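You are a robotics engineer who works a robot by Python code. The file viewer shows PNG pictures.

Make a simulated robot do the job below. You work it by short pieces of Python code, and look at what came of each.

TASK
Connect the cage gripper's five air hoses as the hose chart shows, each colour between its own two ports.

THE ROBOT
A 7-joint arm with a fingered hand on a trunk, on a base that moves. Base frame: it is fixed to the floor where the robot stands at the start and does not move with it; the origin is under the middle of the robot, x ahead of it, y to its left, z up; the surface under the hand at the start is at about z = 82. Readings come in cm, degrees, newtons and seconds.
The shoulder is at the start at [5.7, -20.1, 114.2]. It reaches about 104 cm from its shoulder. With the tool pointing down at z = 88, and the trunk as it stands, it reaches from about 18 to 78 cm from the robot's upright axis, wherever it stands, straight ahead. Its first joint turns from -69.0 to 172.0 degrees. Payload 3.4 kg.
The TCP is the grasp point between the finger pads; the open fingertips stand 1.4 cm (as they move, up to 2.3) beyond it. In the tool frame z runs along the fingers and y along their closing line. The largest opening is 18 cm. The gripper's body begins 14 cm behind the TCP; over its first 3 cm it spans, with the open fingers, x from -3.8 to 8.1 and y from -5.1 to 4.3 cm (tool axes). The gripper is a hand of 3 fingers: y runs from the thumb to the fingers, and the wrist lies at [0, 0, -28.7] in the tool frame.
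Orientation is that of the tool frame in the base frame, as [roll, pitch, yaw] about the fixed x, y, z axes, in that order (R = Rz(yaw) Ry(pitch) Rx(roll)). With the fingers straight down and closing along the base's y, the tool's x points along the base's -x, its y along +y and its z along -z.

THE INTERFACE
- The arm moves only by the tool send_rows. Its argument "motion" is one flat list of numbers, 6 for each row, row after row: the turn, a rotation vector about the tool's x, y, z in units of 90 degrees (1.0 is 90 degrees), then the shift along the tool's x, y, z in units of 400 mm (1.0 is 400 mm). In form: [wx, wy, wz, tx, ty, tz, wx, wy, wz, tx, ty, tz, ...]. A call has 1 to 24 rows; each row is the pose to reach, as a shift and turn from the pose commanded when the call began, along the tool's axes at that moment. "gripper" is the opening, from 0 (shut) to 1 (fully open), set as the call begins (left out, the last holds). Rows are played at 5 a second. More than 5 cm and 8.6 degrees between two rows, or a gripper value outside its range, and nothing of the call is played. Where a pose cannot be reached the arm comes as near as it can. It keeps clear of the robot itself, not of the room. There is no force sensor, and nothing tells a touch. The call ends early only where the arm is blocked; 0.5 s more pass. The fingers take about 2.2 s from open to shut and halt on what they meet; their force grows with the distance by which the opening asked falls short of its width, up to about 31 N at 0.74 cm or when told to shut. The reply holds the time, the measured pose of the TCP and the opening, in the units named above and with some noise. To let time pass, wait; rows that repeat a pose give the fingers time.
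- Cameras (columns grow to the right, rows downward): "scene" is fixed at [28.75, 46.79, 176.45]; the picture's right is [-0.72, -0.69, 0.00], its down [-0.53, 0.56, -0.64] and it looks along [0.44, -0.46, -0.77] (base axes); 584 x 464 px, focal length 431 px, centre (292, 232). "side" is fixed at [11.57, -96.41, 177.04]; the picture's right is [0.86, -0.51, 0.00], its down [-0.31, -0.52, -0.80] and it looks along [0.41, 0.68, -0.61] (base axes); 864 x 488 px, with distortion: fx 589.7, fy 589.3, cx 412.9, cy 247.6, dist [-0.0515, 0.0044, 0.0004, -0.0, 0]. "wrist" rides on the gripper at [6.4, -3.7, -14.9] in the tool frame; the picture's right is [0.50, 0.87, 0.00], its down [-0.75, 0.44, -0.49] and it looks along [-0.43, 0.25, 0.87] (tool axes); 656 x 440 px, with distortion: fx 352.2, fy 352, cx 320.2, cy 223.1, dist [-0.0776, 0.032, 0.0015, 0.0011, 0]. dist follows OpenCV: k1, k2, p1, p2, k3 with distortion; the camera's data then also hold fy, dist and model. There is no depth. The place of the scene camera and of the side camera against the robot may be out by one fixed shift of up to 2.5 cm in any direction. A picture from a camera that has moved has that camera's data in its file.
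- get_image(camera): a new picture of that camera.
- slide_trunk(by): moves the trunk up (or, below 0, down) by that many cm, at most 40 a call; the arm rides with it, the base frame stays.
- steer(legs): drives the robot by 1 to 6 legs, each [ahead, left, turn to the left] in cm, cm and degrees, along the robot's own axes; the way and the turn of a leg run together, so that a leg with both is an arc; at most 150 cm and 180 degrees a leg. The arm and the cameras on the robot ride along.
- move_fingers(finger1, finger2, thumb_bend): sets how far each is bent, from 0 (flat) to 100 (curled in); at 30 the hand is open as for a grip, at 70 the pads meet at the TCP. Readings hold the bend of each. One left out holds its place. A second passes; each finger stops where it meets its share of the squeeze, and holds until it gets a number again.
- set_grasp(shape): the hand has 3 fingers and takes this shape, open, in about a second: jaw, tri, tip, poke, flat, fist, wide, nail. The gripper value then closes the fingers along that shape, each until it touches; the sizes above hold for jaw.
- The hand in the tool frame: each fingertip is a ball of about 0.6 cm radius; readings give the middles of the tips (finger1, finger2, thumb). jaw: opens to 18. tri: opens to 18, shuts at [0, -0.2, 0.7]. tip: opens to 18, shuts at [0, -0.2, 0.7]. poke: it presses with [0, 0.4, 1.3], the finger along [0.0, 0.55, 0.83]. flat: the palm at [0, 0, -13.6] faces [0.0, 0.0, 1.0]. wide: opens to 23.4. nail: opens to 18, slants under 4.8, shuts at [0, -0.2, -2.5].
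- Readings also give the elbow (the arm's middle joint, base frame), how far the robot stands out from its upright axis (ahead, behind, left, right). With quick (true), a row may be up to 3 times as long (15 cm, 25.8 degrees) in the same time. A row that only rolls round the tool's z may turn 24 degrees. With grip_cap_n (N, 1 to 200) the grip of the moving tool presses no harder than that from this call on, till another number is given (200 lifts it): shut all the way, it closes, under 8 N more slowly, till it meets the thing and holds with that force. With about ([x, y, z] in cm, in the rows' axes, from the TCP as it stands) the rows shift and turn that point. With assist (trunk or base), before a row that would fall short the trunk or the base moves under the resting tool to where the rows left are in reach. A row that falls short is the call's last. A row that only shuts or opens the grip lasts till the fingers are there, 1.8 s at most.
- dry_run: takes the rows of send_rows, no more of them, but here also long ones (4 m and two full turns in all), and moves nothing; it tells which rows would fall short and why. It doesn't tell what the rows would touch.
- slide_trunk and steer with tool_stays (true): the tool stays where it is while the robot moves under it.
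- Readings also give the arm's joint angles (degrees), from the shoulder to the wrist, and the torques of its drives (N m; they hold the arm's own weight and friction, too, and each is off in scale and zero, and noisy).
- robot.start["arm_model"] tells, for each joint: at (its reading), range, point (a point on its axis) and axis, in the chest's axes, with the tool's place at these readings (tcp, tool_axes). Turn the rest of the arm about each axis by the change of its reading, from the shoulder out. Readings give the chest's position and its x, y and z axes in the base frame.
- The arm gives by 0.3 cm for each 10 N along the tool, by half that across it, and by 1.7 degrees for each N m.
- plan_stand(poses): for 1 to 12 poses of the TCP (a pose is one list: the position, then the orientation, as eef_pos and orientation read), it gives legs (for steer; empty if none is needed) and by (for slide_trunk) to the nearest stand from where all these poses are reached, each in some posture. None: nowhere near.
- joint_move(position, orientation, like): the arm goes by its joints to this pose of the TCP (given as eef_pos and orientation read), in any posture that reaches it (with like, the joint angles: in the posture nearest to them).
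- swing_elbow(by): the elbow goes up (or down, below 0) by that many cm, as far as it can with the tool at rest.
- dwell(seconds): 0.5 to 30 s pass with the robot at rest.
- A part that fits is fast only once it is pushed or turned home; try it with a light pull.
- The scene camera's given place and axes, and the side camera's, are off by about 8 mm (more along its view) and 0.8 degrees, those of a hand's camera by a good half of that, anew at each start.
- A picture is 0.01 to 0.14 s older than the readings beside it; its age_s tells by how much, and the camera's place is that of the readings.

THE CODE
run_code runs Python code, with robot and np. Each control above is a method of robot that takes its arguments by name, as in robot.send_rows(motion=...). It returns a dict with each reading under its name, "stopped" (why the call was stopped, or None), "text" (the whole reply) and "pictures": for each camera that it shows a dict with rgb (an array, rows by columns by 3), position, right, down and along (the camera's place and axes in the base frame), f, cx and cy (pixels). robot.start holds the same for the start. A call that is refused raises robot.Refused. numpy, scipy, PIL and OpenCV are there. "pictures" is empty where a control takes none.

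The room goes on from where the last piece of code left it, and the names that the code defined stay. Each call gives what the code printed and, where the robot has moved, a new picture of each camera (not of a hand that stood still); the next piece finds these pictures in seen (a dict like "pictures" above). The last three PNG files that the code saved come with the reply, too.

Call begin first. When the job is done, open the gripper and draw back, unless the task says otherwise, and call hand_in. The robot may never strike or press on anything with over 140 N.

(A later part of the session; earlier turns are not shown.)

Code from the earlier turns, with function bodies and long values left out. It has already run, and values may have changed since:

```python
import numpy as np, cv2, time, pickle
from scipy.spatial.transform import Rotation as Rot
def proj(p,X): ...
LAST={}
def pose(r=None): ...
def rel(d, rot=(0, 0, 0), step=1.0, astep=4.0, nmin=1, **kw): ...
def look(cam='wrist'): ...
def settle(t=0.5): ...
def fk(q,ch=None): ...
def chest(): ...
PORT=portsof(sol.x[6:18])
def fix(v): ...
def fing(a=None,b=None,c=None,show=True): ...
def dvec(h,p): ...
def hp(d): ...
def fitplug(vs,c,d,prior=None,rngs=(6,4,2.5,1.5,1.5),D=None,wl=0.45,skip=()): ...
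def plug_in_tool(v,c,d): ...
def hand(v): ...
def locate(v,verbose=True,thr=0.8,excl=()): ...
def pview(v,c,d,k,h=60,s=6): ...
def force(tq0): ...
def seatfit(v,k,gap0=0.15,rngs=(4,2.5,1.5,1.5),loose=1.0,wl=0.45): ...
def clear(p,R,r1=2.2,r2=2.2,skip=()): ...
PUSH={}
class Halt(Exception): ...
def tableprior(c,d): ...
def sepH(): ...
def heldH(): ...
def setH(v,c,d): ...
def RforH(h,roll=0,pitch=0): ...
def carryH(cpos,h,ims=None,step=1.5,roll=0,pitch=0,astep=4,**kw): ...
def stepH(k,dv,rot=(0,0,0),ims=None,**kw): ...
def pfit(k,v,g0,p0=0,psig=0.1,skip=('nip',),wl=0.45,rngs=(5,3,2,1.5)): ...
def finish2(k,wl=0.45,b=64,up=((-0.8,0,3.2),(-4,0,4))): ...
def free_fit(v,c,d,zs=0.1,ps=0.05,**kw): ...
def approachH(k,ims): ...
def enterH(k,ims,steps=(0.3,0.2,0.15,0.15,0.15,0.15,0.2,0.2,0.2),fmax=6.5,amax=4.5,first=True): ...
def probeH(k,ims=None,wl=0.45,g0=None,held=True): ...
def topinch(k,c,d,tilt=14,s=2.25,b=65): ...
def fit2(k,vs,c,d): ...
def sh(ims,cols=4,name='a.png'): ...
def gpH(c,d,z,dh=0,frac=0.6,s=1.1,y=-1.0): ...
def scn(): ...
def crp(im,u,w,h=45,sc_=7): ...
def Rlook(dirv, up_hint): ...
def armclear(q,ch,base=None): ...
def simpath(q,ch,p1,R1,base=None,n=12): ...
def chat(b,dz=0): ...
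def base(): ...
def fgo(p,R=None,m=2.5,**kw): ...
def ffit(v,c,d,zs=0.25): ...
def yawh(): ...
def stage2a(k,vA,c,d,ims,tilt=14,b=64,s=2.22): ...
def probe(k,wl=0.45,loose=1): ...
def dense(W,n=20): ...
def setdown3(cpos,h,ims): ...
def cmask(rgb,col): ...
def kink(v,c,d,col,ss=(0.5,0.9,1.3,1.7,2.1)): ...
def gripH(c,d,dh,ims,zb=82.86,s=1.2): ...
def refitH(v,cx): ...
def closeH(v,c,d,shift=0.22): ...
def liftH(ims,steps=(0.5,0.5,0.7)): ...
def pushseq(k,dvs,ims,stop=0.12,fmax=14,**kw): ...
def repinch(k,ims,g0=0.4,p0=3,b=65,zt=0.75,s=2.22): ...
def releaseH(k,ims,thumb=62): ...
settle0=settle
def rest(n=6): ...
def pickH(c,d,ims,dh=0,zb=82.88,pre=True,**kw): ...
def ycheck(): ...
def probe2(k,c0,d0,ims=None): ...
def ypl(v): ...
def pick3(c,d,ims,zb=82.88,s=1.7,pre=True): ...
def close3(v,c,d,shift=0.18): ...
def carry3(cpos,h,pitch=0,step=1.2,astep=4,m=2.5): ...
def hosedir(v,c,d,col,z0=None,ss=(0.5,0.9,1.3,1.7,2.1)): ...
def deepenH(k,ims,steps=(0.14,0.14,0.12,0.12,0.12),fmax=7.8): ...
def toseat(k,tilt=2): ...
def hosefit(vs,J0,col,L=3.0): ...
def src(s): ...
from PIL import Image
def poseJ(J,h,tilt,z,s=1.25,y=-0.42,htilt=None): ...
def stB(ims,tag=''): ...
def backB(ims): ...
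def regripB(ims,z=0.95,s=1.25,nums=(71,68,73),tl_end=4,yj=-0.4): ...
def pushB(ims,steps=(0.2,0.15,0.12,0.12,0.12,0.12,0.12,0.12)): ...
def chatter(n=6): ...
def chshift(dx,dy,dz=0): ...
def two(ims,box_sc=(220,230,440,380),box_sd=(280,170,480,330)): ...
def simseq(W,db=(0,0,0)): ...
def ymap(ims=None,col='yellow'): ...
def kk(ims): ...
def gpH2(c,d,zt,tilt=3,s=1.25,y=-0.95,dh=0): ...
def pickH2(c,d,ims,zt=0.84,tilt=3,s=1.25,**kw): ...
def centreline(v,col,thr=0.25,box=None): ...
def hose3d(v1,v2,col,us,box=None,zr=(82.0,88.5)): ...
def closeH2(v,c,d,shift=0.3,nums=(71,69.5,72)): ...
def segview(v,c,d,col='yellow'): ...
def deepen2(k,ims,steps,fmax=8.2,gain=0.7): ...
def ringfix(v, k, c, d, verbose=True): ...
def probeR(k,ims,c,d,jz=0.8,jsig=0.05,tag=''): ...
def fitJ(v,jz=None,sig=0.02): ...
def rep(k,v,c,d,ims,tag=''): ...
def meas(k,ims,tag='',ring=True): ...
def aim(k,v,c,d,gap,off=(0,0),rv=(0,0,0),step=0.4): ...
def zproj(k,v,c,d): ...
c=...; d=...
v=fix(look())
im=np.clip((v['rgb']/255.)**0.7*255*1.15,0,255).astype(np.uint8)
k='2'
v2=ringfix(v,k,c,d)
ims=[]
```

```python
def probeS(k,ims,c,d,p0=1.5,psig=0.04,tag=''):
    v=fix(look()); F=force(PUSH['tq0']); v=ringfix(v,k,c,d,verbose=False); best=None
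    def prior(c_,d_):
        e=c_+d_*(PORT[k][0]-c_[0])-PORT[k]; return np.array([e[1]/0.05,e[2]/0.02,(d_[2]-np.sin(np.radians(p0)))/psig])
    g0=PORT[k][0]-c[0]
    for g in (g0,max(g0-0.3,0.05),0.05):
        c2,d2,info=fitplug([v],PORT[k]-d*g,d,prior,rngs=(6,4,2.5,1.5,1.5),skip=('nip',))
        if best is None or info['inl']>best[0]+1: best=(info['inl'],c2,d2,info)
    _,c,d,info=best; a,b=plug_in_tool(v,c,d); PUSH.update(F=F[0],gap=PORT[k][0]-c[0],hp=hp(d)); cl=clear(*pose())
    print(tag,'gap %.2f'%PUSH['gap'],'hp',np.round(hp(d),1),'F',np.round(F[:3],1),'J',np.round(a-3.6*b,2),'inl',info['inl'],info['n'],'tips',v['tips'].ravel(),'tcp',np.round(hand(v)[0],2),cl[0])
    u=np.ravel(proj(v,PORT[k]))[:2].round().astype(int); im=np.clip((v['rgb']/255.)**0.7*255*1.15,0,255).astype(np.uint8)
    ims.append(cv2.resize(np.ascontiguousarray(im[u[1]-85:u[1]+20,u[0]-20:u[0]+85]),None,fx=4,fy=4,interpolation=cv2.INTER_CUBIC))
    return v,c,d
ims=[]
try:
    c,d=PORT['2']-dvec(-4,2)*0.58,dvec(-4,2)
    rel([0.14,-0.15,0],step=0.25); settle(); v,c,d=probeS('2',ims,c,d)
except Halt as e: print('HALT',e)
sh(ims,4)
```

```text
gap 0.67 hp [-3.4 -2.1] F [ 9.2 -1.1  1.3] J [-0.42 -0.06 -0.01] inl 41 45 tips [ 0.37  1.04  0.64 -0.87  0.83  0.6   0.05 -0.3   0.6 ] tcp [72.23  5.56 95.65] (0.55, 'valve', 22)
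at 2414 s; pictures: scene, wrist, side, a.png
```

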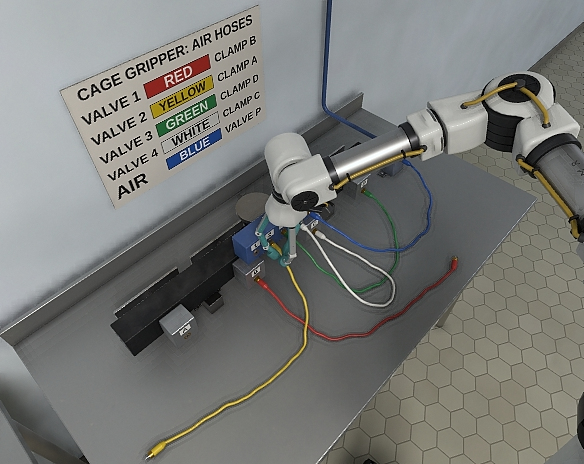

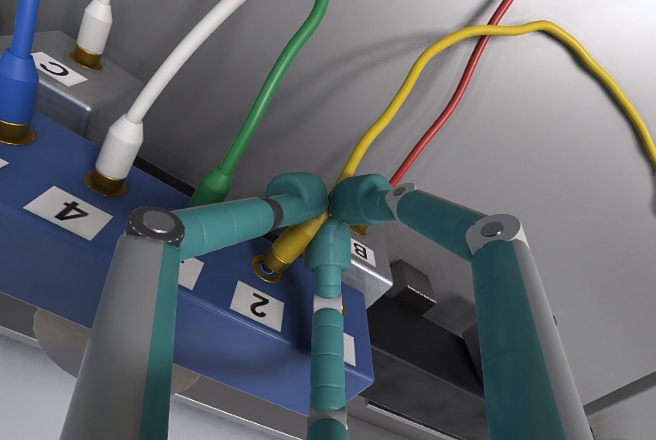

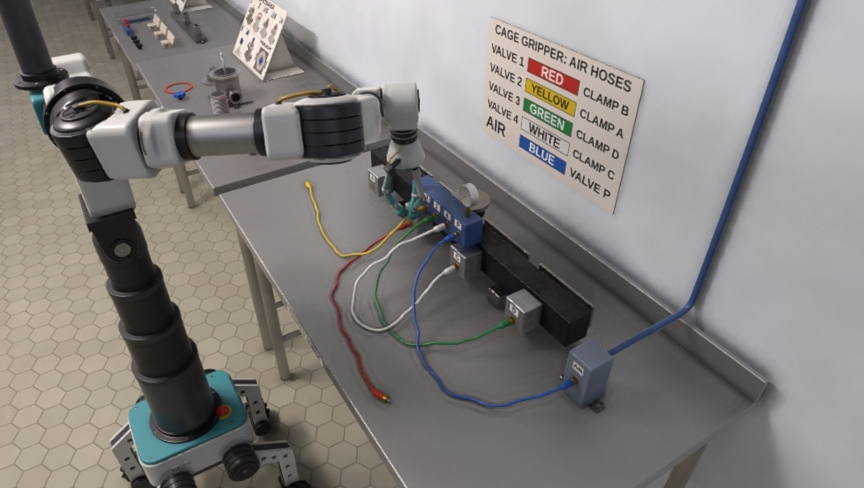

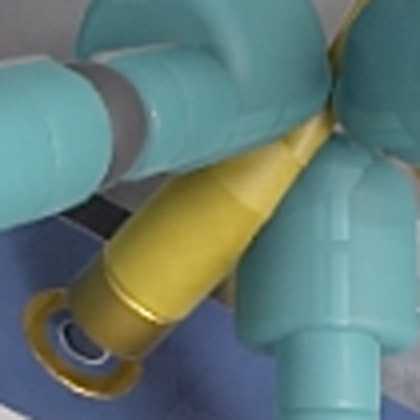

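```python
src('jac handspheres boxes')
q=np.array(LAST['joint angles']); T=[]
for i in range(3): settle0(); T.append(LAST['joint torques'])
dt=np.mean(T,0)-PUSH['tq0']; print(np.round(dt,2),np.round(np.std(T,0),2))
p,R,P=fk(q,chest())
def jacat(off):
    Jm=[]
    for i in range(7):
        q2=q.copy(); q2[i]+=0.01; p2,R2,_=fk(q2,chest()); Jm.append(((p2+R2@off)-(p+R@off))/np.radians(0.01)/100)
    return np.array(Jm)
W=np.array([1,1,1,1,3,3,3.])
for off in ([0,0,0.5],[-2,1.2,-2],[-3.5,2,-4],[-4,2.4,-6]):
    A_=jacat(np.array(off,float)); F=np.linalg.lstsq(A_*W[:,None],dt*W,rcond=None)[0]; print(off,np.round(F,1),np.round(dt-A_@F,2))
a=look('scene')['rgb']; b=look('side')['rgb']
sh([crp(a,272,240,35,10),crp(b,412,195,35,10)],2)
```

```text
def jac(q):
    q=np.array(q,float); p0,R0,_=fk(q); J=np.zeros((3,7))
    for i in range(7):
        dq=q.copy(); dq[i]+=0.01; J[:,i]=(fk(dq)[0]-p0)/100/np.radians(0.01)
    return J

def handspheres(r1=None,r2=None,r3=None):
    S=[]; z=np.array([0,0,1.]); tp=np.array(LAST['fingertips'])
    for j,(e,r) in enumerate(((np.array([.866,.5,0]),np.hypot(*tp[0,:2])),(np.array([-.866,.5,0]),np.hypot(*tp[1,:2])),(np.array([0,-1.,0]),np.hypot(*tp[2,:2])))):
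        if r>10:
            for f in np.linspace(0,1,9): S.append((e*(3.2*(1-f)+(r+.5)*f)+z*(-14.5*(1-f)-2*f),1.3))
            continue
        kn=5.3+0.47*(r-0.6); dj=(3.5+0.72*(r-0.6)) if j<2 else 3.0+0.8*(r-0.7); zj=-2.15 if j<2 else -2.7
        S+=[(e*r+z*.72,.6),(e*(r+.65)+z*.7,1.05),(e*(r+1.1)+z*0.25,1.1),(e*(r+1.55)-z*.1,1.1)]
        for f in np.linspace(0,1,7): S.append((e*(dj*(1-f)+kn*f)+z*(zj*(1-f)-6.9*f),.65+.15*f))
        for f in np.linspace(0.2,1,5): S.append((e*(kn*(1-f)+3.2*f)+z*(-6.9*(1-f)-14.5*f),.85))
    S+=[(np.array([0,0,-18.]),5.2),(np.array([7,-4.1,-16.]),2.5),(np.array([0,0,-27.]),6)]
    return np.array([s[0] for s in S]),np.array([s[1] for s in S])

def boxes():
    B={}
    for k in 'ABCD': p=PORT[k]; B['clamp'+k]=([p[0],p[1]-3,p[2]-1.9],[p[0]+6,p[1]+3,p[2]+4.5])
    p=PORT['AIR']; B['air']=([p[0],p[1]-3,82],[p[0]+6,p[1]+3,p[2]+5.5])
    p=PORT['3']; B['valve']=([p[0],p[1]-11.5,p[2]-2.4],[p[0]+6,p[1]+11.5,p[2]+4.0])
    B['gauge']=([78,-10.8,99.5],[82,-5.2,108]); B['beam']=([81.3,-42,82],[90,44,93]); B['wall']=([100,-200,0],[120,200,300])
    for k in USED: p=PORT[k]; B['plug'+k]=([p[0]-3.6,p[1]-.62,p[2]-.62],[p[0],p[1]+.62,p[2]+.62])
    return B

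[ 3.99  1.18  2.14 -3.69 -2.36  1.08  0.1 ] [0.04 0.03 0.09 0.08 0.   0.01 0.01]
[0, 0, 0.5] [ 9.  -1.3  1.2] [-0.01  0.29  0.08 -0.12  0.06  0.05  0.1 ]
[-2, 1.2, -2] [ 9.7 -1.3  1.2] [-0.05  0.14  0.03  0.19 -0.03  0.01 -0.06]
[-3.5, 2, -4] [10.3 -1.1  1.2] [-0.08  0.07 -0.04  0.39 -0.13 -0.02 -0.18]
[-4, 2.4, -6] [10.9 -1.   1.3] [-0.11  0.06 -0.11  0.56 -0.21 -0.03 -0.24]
at 2415 s; pictures: scene, wrist, side, a.png
```

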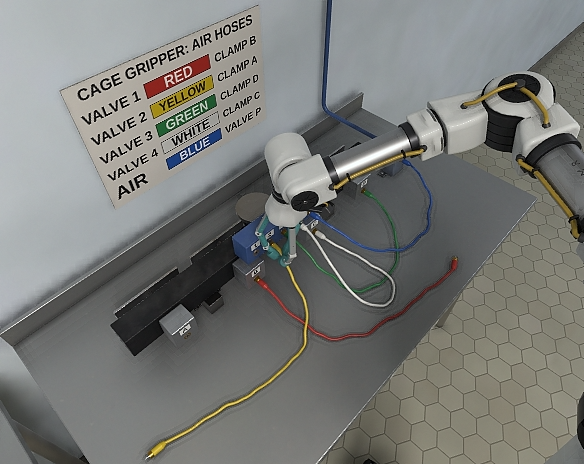

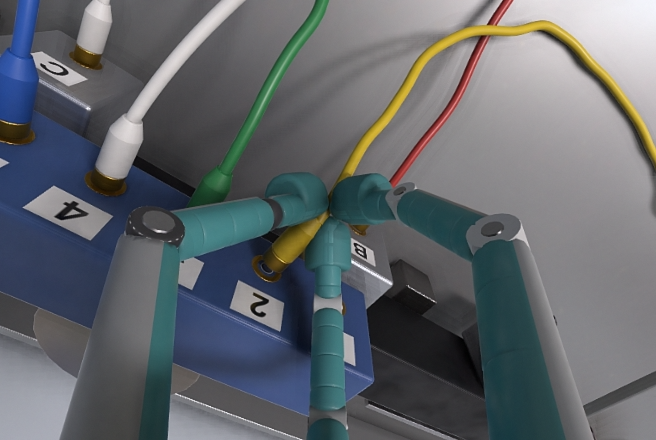

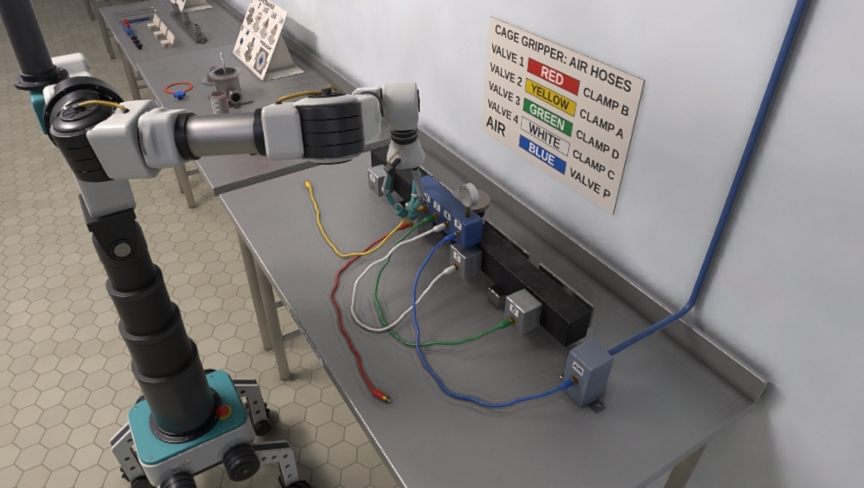

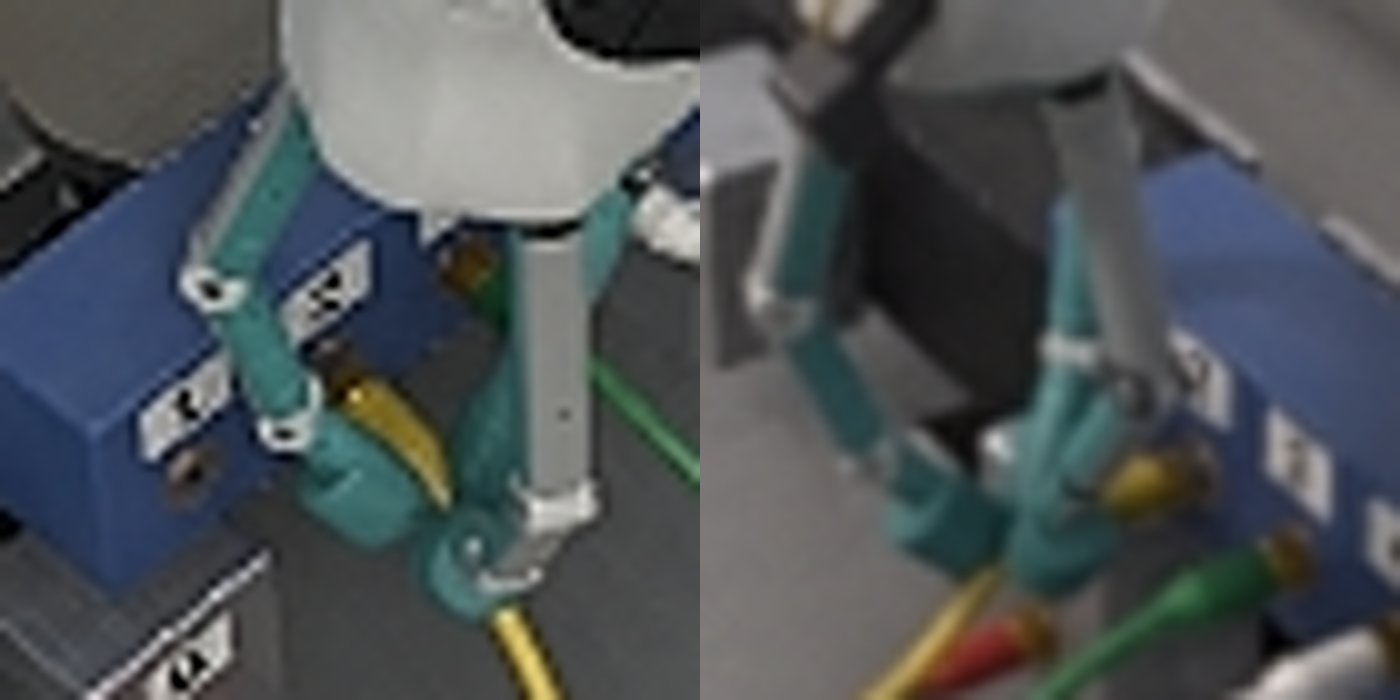

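```python
def tiltJ(v,c,d,deg,adv=(0,0,0)):
    t,Rh=hand(v); J=c-3.6*d; dR=Rot.from_rotvec([0,-deg,0],degrees=True).as_matrix()
    rel(J+dR@(t-J)-t+np.array(adv),(0,-deg,0),step=0.25,astep=1.5); settle()
ims=[]
try:
    tiltJ(v,c,d,3); v,c,d=probeS('2',ims,c,d); print(np.round(np.array(LAST['joint torques'])-PUSH['tq0'],2))
except Halt as e: print('HALT',e)
sh(ims,4)
```

```text
gap 0.66 hp [-2.8 -1.6] F [ 8.9 -1.6  0.7] J [-0.46 -0.09  0.05] inl 38 46 tips [ 0.37  0.91  0.61 -0.86  0.94  0.67  0.05 -0.3   0.6 ] tcp [72.19  5.57 95.65] (0.73, 'valve', 22)
[ 3.36  1.5   2.23 -3.7  -2.3   0.82  0.13]
at 2417 s; pictures: scene, wrist, side, a.png
```

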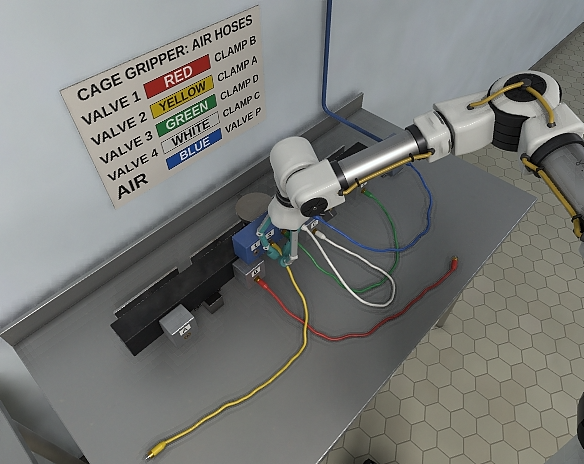

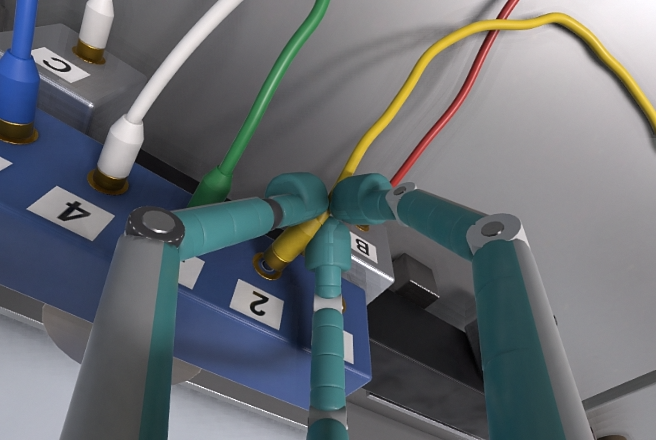

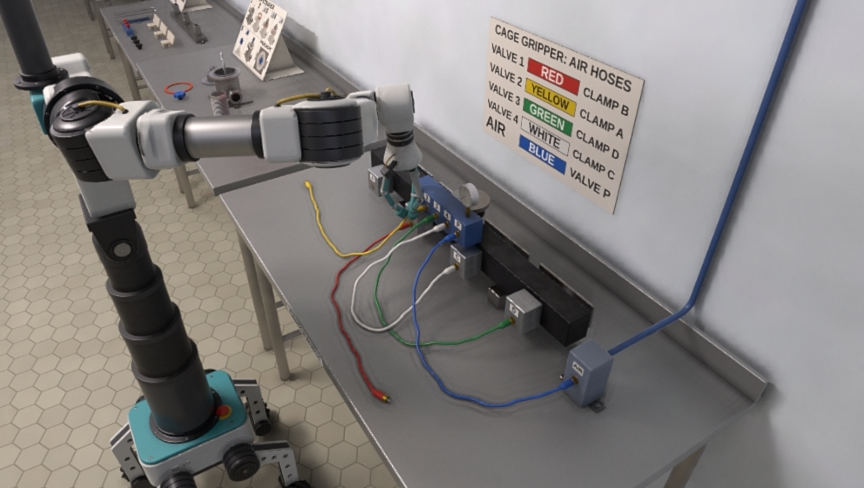

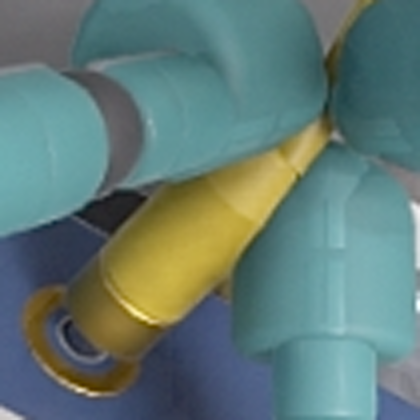

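```python
ims=[]
try:
    for i in range(2):
        rel([0.15,0,-0.06],step=0.25); settle(); v,c,d=probeS('2',ims,c,d,p0=0)
        if PUSH['F']>13 or PUSH['F']<8 or PUSH['gap']<0.3: break
except Halt as e: print('HALT',e)
sh(ims,4)
```

```text
gap 0.69 hp [-2.3 -1.7] F [10.9 -1.9  0. ] J [-0.42 -0.09 -0.01] inl 32 43 tips [ 0.37  0.91  0.61 -0.86  0.94  0.67  0.05 -0.3   0.6 ] tcp [72.21  5.53 95.59] (0.61, 'valve', 22)
 gap 0.12 hp [-0.8  1.2] F [13.5 -1.3  0.4] J [-0.83 -0.33  0.11] inl 40 50 tips [ 0.49  0.72  0.67 -0.67  0.72  1.01 -0.03 -0.58  0.67] tcp [72.34  5.54 95.46] (0.75, 'valve', 22)
at 2420 s; pictures: scene, wrist, side, a.png
```

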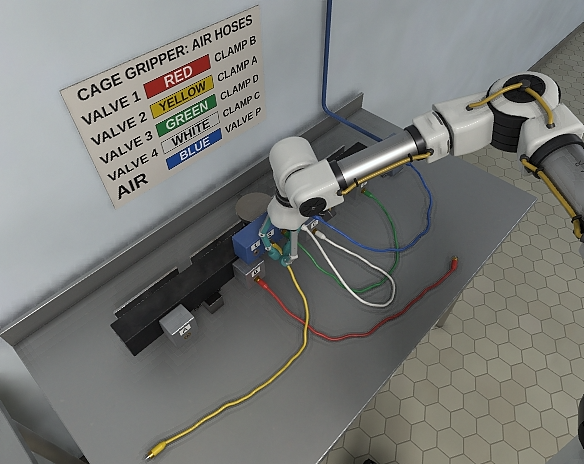

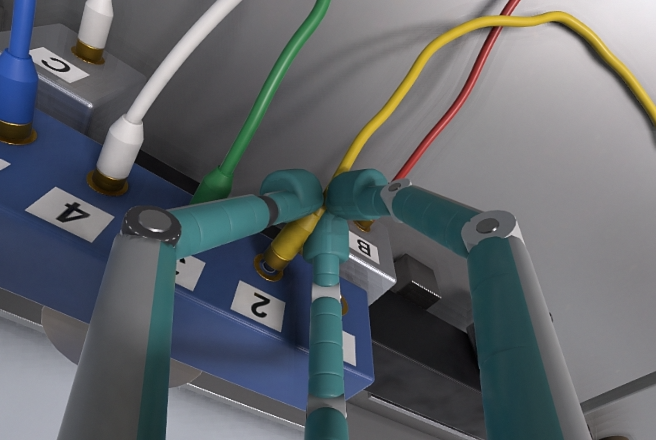

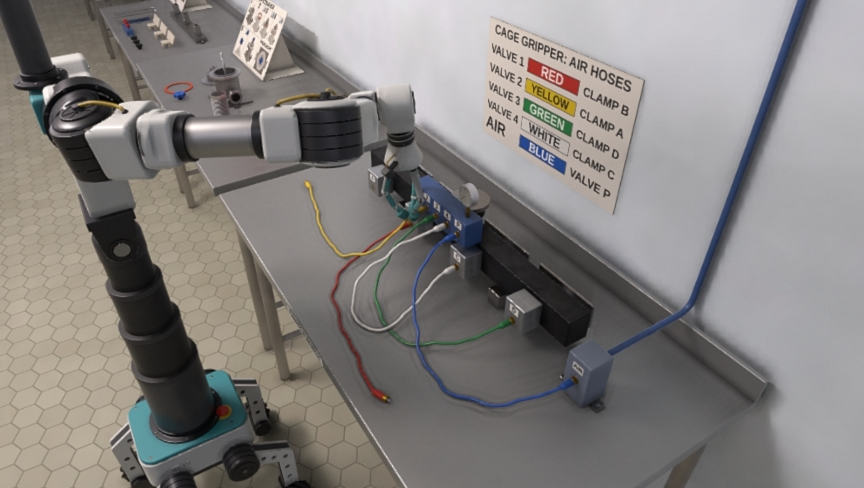

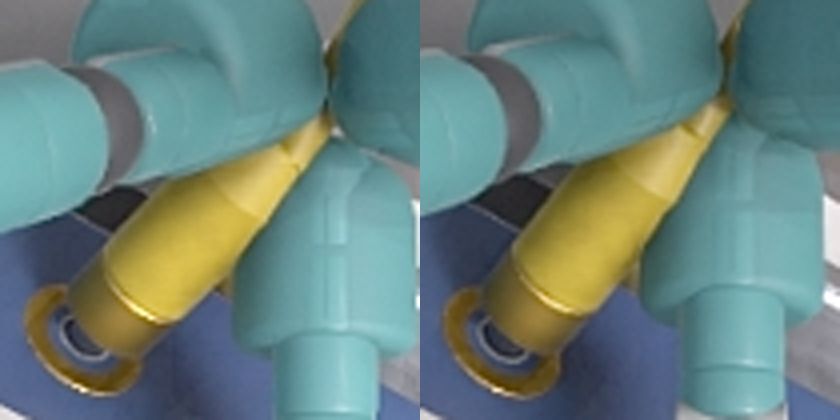

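```python
ims=[]
try:
    rel([-0.3,0,0],step=0.3); settle(); print(force(PUSH['tq0']),LAST['fingertips'])
    v=fix(look()); k='2'; c,d=PORT[k]-dvec(-1,0)*0.62,dvec(-1,0); v2=ringfix(v,k,c,d)
    for skip in (('nip',),('nip','cf','collar')):
      for p0 in (-4,0,4):
        def prior(c_,d_):
            e=c_+d_*(PORT[k][0]-c_[0])-PORT[k]; return np.array([e[1]/0.05,e[2]/0.02,(d_[2]-np.sin(np.radians(p0)))/0.01])
        c2,d2,info=fitplug([v2],PORT[k]-dvec(-1,p0)*0.62,dvec(-1,p0),prior,rngs=(4,2.5,1.5,1.5),skip=skip); a,b=plug_in_tool(v2,c2,d2)
        print(skip,'gap %.2f'%(PORT[k][0]-c2[0]),np.round(hp(d2),1),'J',np.round(a-3.6*b,2),info['inl'],info['n'])
        if len(skip)==1: ims.append(pview(v2,c2,d2,k,45,5))
    c4,d4=seatfit(v2,'4',0.03); ims.append(pview(v2,c4,d4,'4',45,5))
except Halt as e: print('HALT',e)
sh(ims,4)
```

```text
[ 8.078 -1.042  0.468] [[0.5, 0.76, 0.6], [-0.85, 0.88, 0.62], [-0.03, -0.43, 0.59]]
ringfix 1.31 px [-1.4  1.4] 36
('nip',) gap 0.70 [-0.8 -3.5] J [-0.38 -0.2  -0.15] 43 48
('nip',) gap 0.60 [-1.6 -0.2] J [-0.44 -0.14  0.11] 41 46
('nip',) gap 0.50 [-3.1  3.7] J [-0.54 -0.06  0.4 ] 39 45
('nip', 'cf', 'collar') gap 0.72 [ 1.4 -3.8] J [-0.35 -0.3  -0.18] 21 29
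('nip', 'cf', 'collar') gap 0.59 [-2.2  0.1] J [-0.46 -0.12  0.13] 24 26
('nip', 'cf', 'collar') gap 0.48 [-3.7  4. ] J [-0.56 -0.03  0.42] 23 25
  seat 4 gap 0.14 off [0.017 0.058] hp [-0.87   0.527] inl 38 40
at 2422 s; pictures: scene, wrist, side, a.png
```

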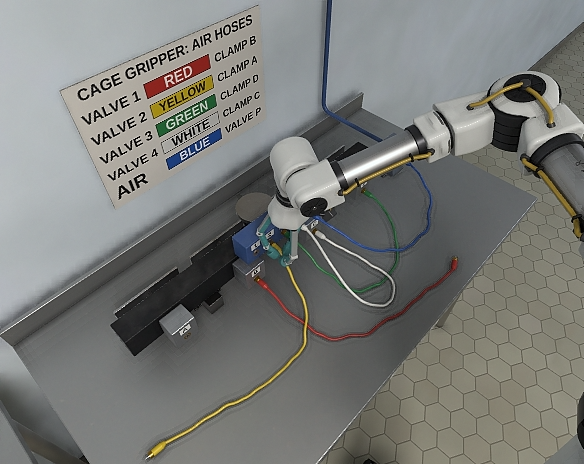

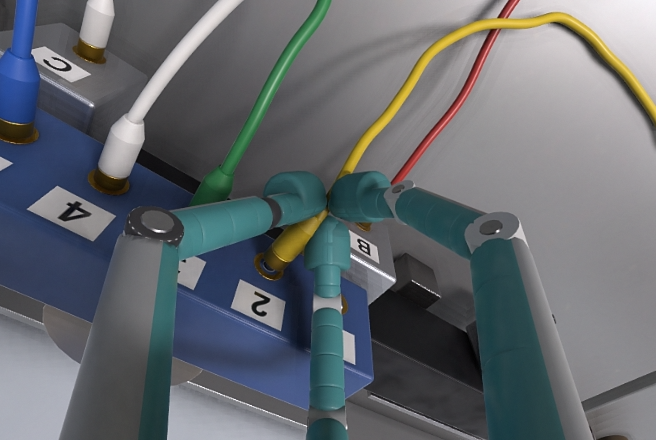

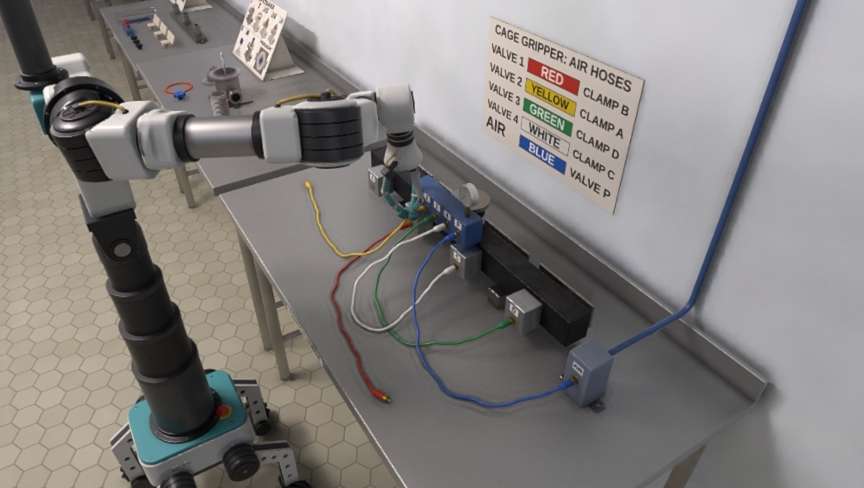

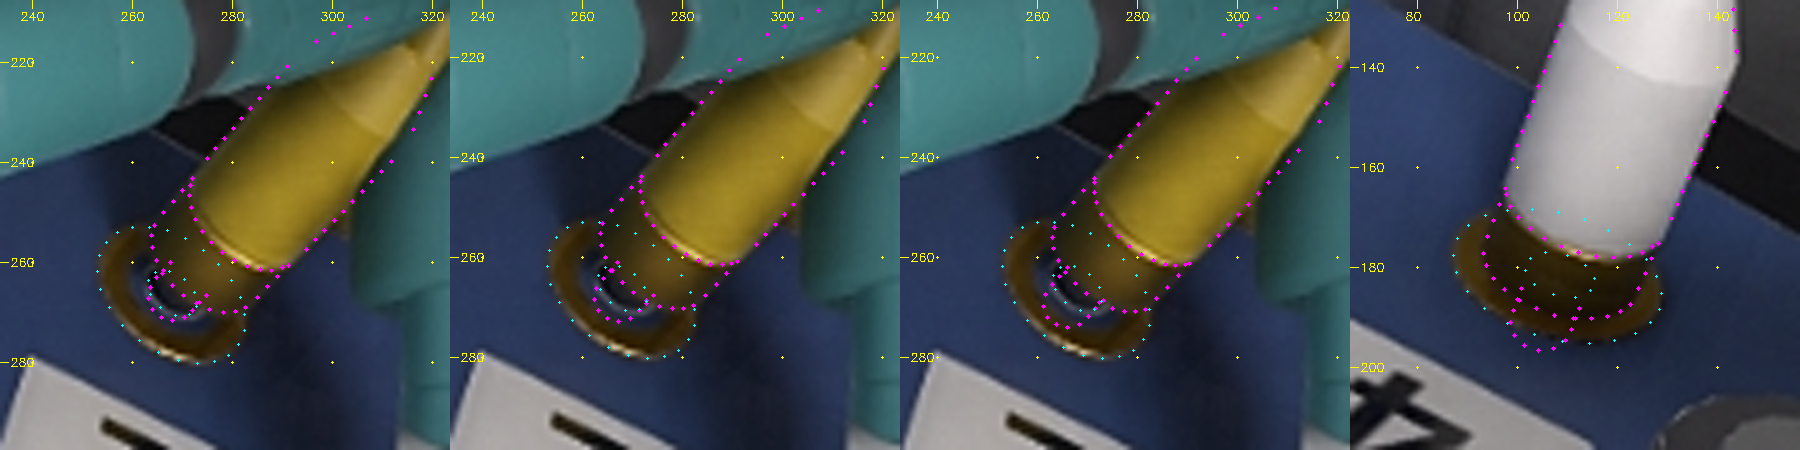

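```python
def probeS(k,ims,c,d,p0=0,psig=0.015,tag=''):
    T=[LAST['joint torques']]; v=fix(look()); F=force(PUSH['tq0']); v=ringfix(v,k,c,d,verbose=False); res=[]
    def prior(c_,d_):
        e=c_+d_*(PORT[k][0]-c_[0])-PORT[k]; return np.array([e[1]/0.05,e[2]/0.02,(d_[2]-np.sin(np.radians(p0)))/psig])
    g0=PORT[k][0]-c[0]
    for g in (g0,max(g0-0.25,0.05),0.05):
        c2,d2,info=fitplug([v],PORT[k]-d*g,d,prior,rngs=(4,2.5,1.5,1.5),skip=('nip',)); res.append((info['inl'],c2,d2,info))
    print('     cands',[(round(PORT[k][0]-r[1][0],2),r[0]) for r in res])
    _,c,d,info=max(res,key=lambda r:r[0]+6*(abs(PORT[k][0]-r[1][0]-g0)<0.15)); a,b=plug_in_tool(v,c,d); PUSH.update(F=F[0],Fv=F,gap=PORT[k][0]-c[0],hp=hp(d)); cl=clear(*pose())
    print(tag,'gap %.2f'%PUSH['gap'],'hp',np.round(hp(d),1),'F',np.round(F[:3],1),'J',np.round(a-3.6*b,2),'inl',info['inl'],info['n'],'tips',v['tips'].ravel(),'tcp',np.round(hand(v)[0],2),cl[0])
    u=np.ravel(proj(v,PORT[k]))[:2].round().astype(int); im=np.clip((v['rgb']/255.)**0.7*255*1.15,0,255).astype(np.uint8)
    ims.append(cv2.resize(np.ascontiguousarray(im[u[1]-85:u[1]+20,u[0]-20:u[0]+85]),None,fx=4,fy=4,interpolation=cv2.INTER_CUBIC))
    return v,c,d
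ims=[]
try:
    c,d=PORT[k]-dvec(-1.6,0)*0.6,dvec(-1.6,0)
    rel([0,0.14,-0.03],step=0.25); settle(); v,c,d=probeS('2',ims,c,d)
    for i in range(3):
        Fv=PUSH['Fv']; rel([0.14,np.clip(-0.06*Fv[1],-0.1,0.1),np.clip(-0.04*Fv[2],-0.08,0.08)],step=0.25); settle(); Fp=PUSH['F']; v,c,d=probeS('2',ims,c,d)
        if PUSH['F']>12.5 or PUSH['F']<Fp-0.5 or PUSH['gap']<0.3: break
except Halt as e: print('HALT',e)
sh(ims,4)
```

```text
cands [(np.float64(0.6), 37), (np.float64(0.12), 33), (np.float64(0.12), 33)]
 gap 0.60 hp [-1.7 -0.3] F [ 7.6  0.4 -0.6] J [-0.45 -0.18  0.12] inl 37 45 tips [ 0.5   0.76  0.6  -0.85  0.88  0.62 -0.03 -0.43  0.59] tcp [72.25  5.56 95.61] (0.67, 'valve', 22)
     cands [(np.float64(0.61), 38), (np.float64(0.12), 35), (np.float64(0.12), 35)]
 gap 0.61 hp [-2.3 -0.2] F [ 9.9 -0.4 -0.6] J [-0.37 -0.27  0.13] inl 38 49 tips [ 0.53  0.6   0.72 -0.73  0.73  1.05  0.   -0.73  0.72] tcp [72.31  5.66 95.62] (0.7, 'valve', 22)
     cands [(np.float64(0.54), 41), (np.float64(0.54), 41), (np.float64(0.09), 39)]
 gap 0.54 hp [-3.3 -0.7] F [11.6 -0.9 -0.4] J [-0.37 -0.16  0.03] inl 41 47 tips [ 0.47  0.79  0.69 -0.77  0.92  0.58  0.06 -0.38  0.73] tcp [72.4   5.66 95.56] (0.52, 'valve', 22)
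     cands [(np.float64(0.3), 36), (np.float64(0.3), 36), (np.float64(0.09), 33)]
 gap 0.30 hp [-3.4 -0.5] F [ 9.4 -0.9 -0.9] J [-0.37 -0.2   0.02] inl 36 42 tips [ 0.47  0.79  0.69 -0.8   0.73  0.59  0.06 -0.38  0.73] tcp [72.64  5.71 95.54] (0.34, 'valve', 22)
at 2431 s; pictures: scene, wrist, side, a.png
```

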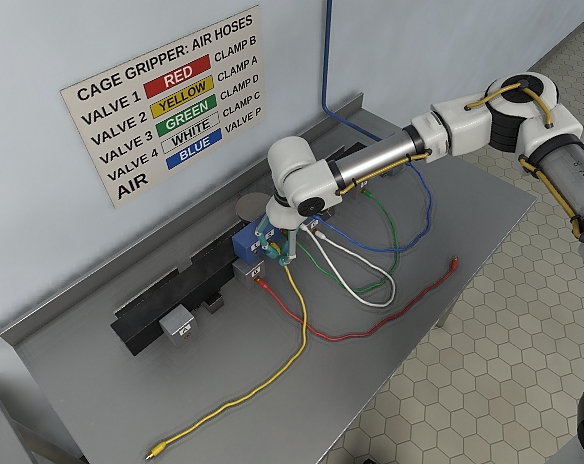

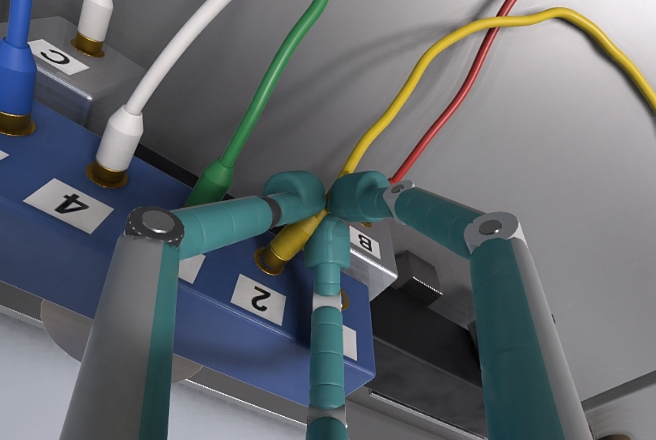

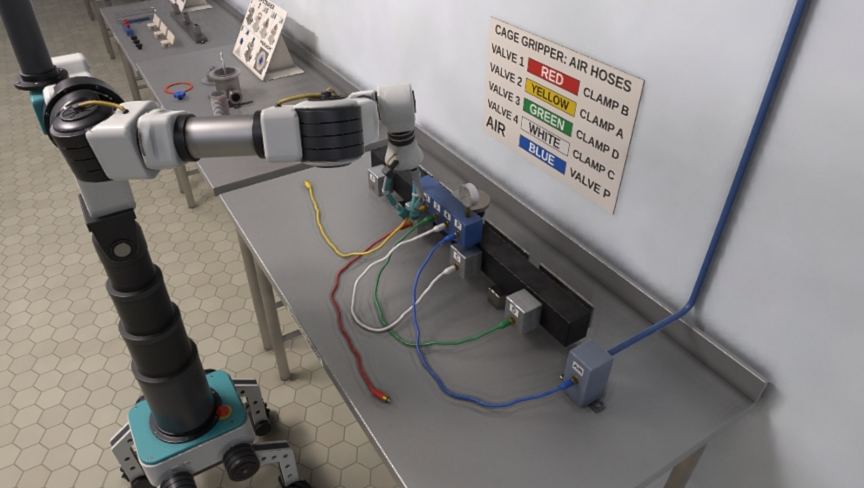

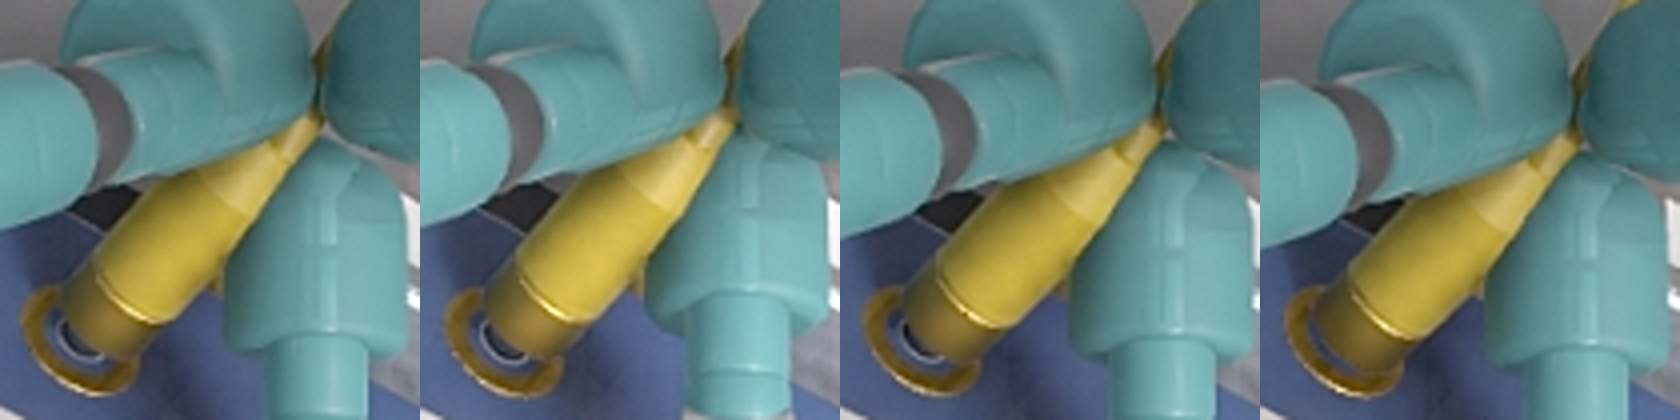

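```python
ims=[]
try:
    for i in range(2):
        rel([0.12,0.03,0.02],step=0.25); settle(); Fp=PUSH['F']; v,c,d=probeS('2',ims,c,d)
        if PUSH['F']>12.5: break
except Halt as e: print('HALT',e)
sh(ims,4)
```

```text
cands [(np.float64(0.29), 36), (np.float64(0.08), 34), (np.float64(0.08), 34)]
 gap 0.29 hp [-3.2 -0.5] F [11.3 -0.6  0.9] J [-0.37 -0.19  0.04] inl 36 43 tips [ 0.47  0.79  0.69 -0.75  0.78  0.56  0.06 -0.38  0.73] tcp [72.65  5.7  95.56] (0.29, 'valve', 22)
     cands [(np.float64(0.3), 34), (np.float64(0.09), 33), (np.float64(0.09), 33)]
 gap 0.30 hp [-3.4 -0.7] F [11.5 -0.8  0.6] J [-0.35 -0.19  0.02] inl 34 43 tips [ 0.47  0.79  0.69 -0.75  0.78  0.56  0.06 -0.38  0.73] tcp [72.65  5.7  95.55] (0.29, 'valve', 22)
at 2433 s; pictures: scene, wrist, side, a.png
```

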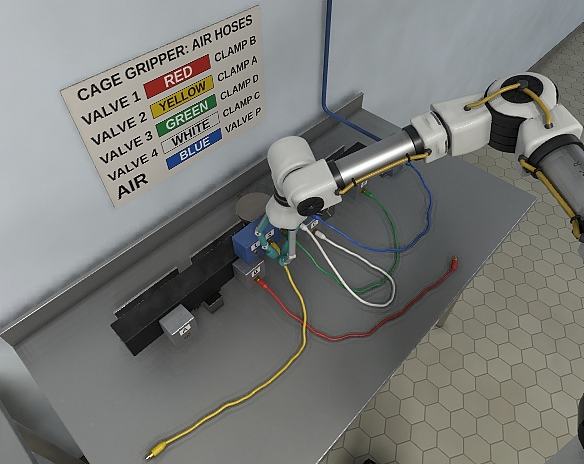

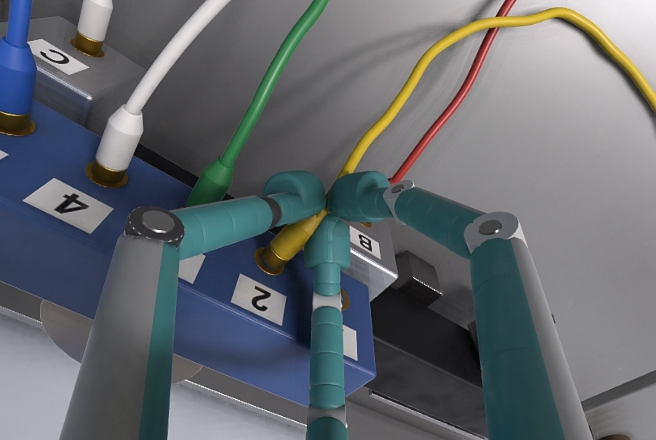

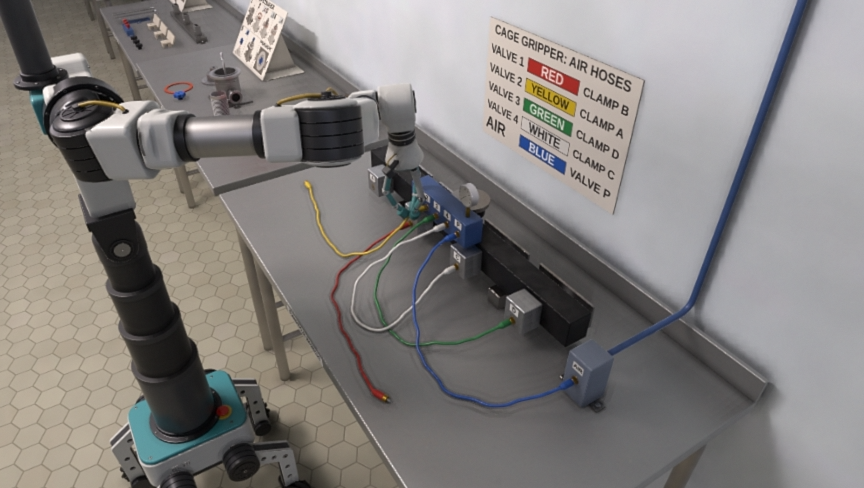

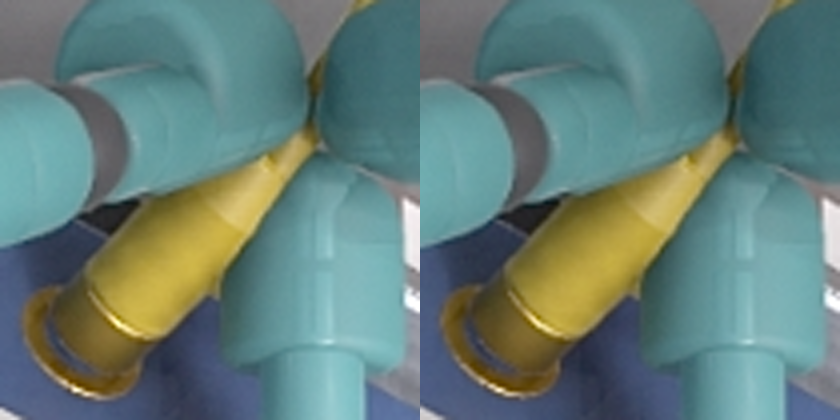

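```python
ims=[]
try:
    for i in range(8):
        F=force(PUSH['tq0'])[0]
        if F<1.2: break
        rel([-min(0.35,max(0.1,F*0.05)),0,0],step=0.25); settle()
    v,c,d=probeS('2',ims,c,d,tag='unloaded')
    fing(69,68,68,show=False); fing(68,67,64.5,show=False); settle(); v,c,d=probeS('2',ims,c,d,psig=0.04,tag='open')
    rel([-0.4,0.0,0.8],step=0.4); rel([-1.5,0,2.5],step=1.0); settle(); v,c,d=probeS('2',ims,c,d,psig=0.04,tag='up')
    vA=locate(fix(look()),excl=('2',)); c4,d4=seatfit(vA,'4',0.03); c2,d2=seatfit(vA,'2',0.2); ims.append(pview(vA,c2,d2,'2',42,5))
except Halt as e: print('HALT',e)
sh(ims,4)
```

```text
cands [(np.float64(0.33), 40), (np.float64(0.13), 27), (np.float64(0.13), 27)]
unloaded gap 0.33 hp [ 2.4 -0.3] F [-0.3 -1.3 -1.2] J [-0.52 -0.67  0.24] inl 40 47 tips [ 0.47  0.41  0.68 -0.65  0.34  0.56  0.   -0.98  0.78] tcp [72.39  5.64 95.72] (0.8, 'plug3', 35)
     cands [(np.float64(0.35), 46), (np.float64(0.35), 48), (np.float64(0.35), 46)]
open gap 0.35 hp [ 2.6 -1. ] F [ 0.2 -0.2 -0.7] J [-0.53 -0.68  0.16] inl 48 59 tips [ 0.93  0.56  0.78 -1.16  0.75  0.82 -0.02 -2.07  0.83] tcp [72.38  5.7  95.69] (-0.19, 'plug3', 35)
     cands [(np.float64(0.32), 54), (np.float64(0.32), 54), (np.float64(0.32), 54)]
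up gap 0.32 hp [1.1 1.9] F [ 1.2  0.6 -2.6] J [-2.03 -0.7   3.83] inl 54 55 tips [ 0.93  0.56  0.78 -1.16  0.75  0.82 -0.02 -2.07  0.83] tcp [70.47  5.49 98.96] (2.49, 'plug3', 33)
locate [] [0. 0. 0. 0. 0. 0.] res []
  seat 4 gap -0.03 off [0.016 0.041] hp [-0.721  0.67 ] inl 40 40
  seat 2 gap 0.19 off [-0.042 -0.003] hp [0.612 0.111] inl 39 40
at 2443 s; pictures: scene, wrist, side, a.png
```

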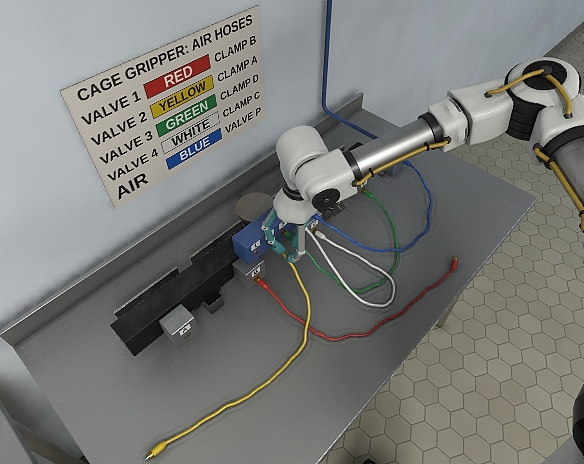

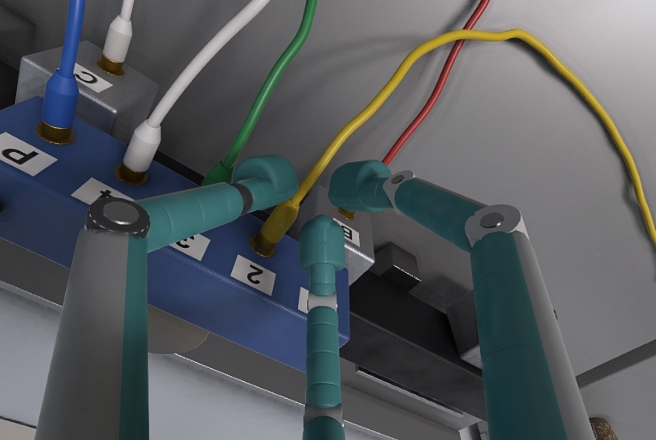

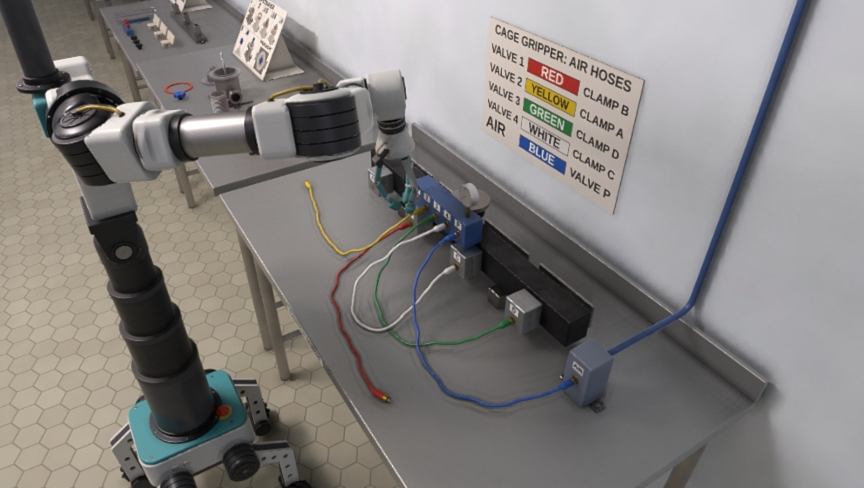

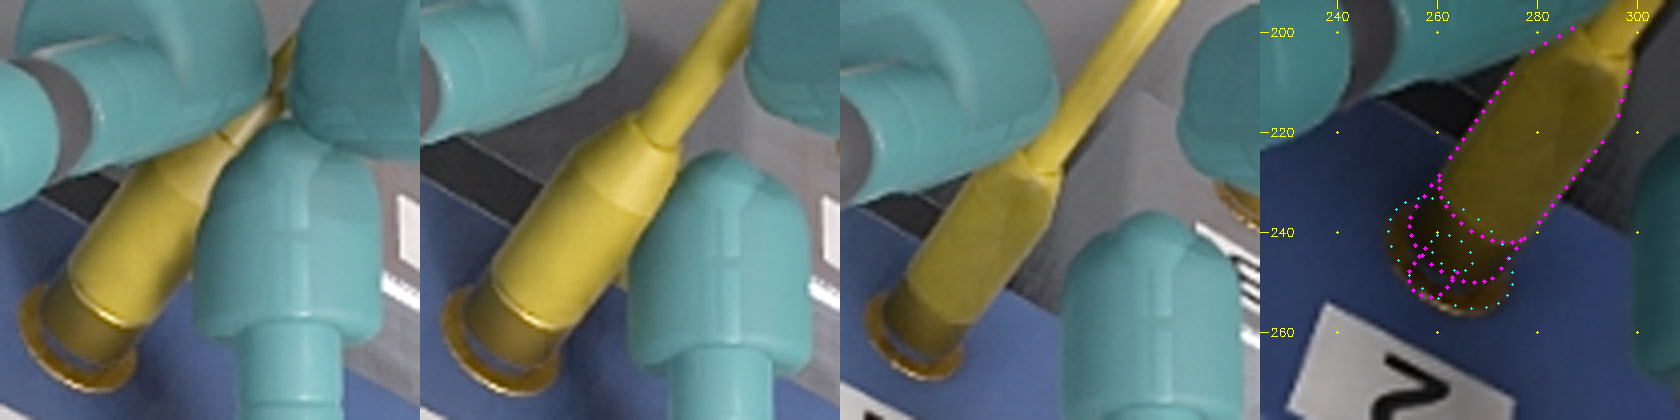

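```python
ims=[]
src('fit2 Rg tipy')
try:
    c,d=c2-d2*0.05,d2
    v,c,d=stage2a('2',vA,c,d,ims,tilt=14,b=65)
    c,d=pfit('2',v,0.28,1.5)
except Halt as e: print('HALT',e)
sh(ims,4)
```

```text
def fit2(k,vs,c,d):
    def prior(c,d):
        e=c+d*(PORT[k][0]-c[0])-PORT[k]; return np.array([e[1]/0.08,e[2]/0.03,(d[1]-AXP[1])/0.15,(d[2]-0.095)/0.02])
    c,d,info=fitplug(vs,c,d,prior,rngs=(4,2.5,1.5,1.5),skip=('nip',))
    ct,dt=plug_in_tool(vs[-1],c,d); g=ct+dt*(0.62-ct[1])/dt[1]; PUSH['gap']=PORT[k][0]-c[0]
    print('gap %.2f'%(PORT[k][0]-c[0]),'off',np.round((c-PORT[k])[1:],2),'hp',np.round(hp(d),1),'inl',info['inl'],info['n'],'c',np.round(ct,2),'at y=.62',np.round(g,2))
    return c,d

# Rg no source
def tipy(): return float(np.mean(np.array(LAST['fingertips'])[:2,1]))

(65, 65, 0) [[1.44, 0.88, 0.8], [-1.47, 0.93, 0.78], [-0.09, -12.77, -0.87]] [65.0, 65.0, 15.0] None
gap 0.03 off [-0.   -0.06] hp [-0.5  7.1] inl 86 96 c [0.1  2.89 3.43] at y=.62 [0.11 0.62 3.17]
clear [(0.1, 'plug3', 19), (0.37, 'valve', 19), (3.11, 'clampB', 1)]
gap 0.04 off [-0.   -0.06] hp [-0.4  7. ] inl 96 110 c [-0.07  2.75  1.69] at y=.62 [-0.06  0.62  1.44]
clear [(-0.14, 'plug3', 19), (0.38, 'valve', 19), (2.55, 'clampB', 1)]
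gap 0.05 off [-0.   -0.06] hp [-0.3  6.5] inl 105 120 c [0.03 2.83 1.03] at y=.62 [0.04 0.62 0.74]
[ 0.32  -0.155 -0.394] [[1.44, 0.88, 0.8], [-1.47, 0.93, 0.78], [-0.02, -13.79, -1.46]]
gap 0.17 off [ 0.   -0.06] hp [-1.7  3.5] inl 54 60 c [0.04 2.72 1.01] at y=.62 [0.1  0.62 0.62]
at 2456 s; pictures: scene, wrist, side, a.png
```

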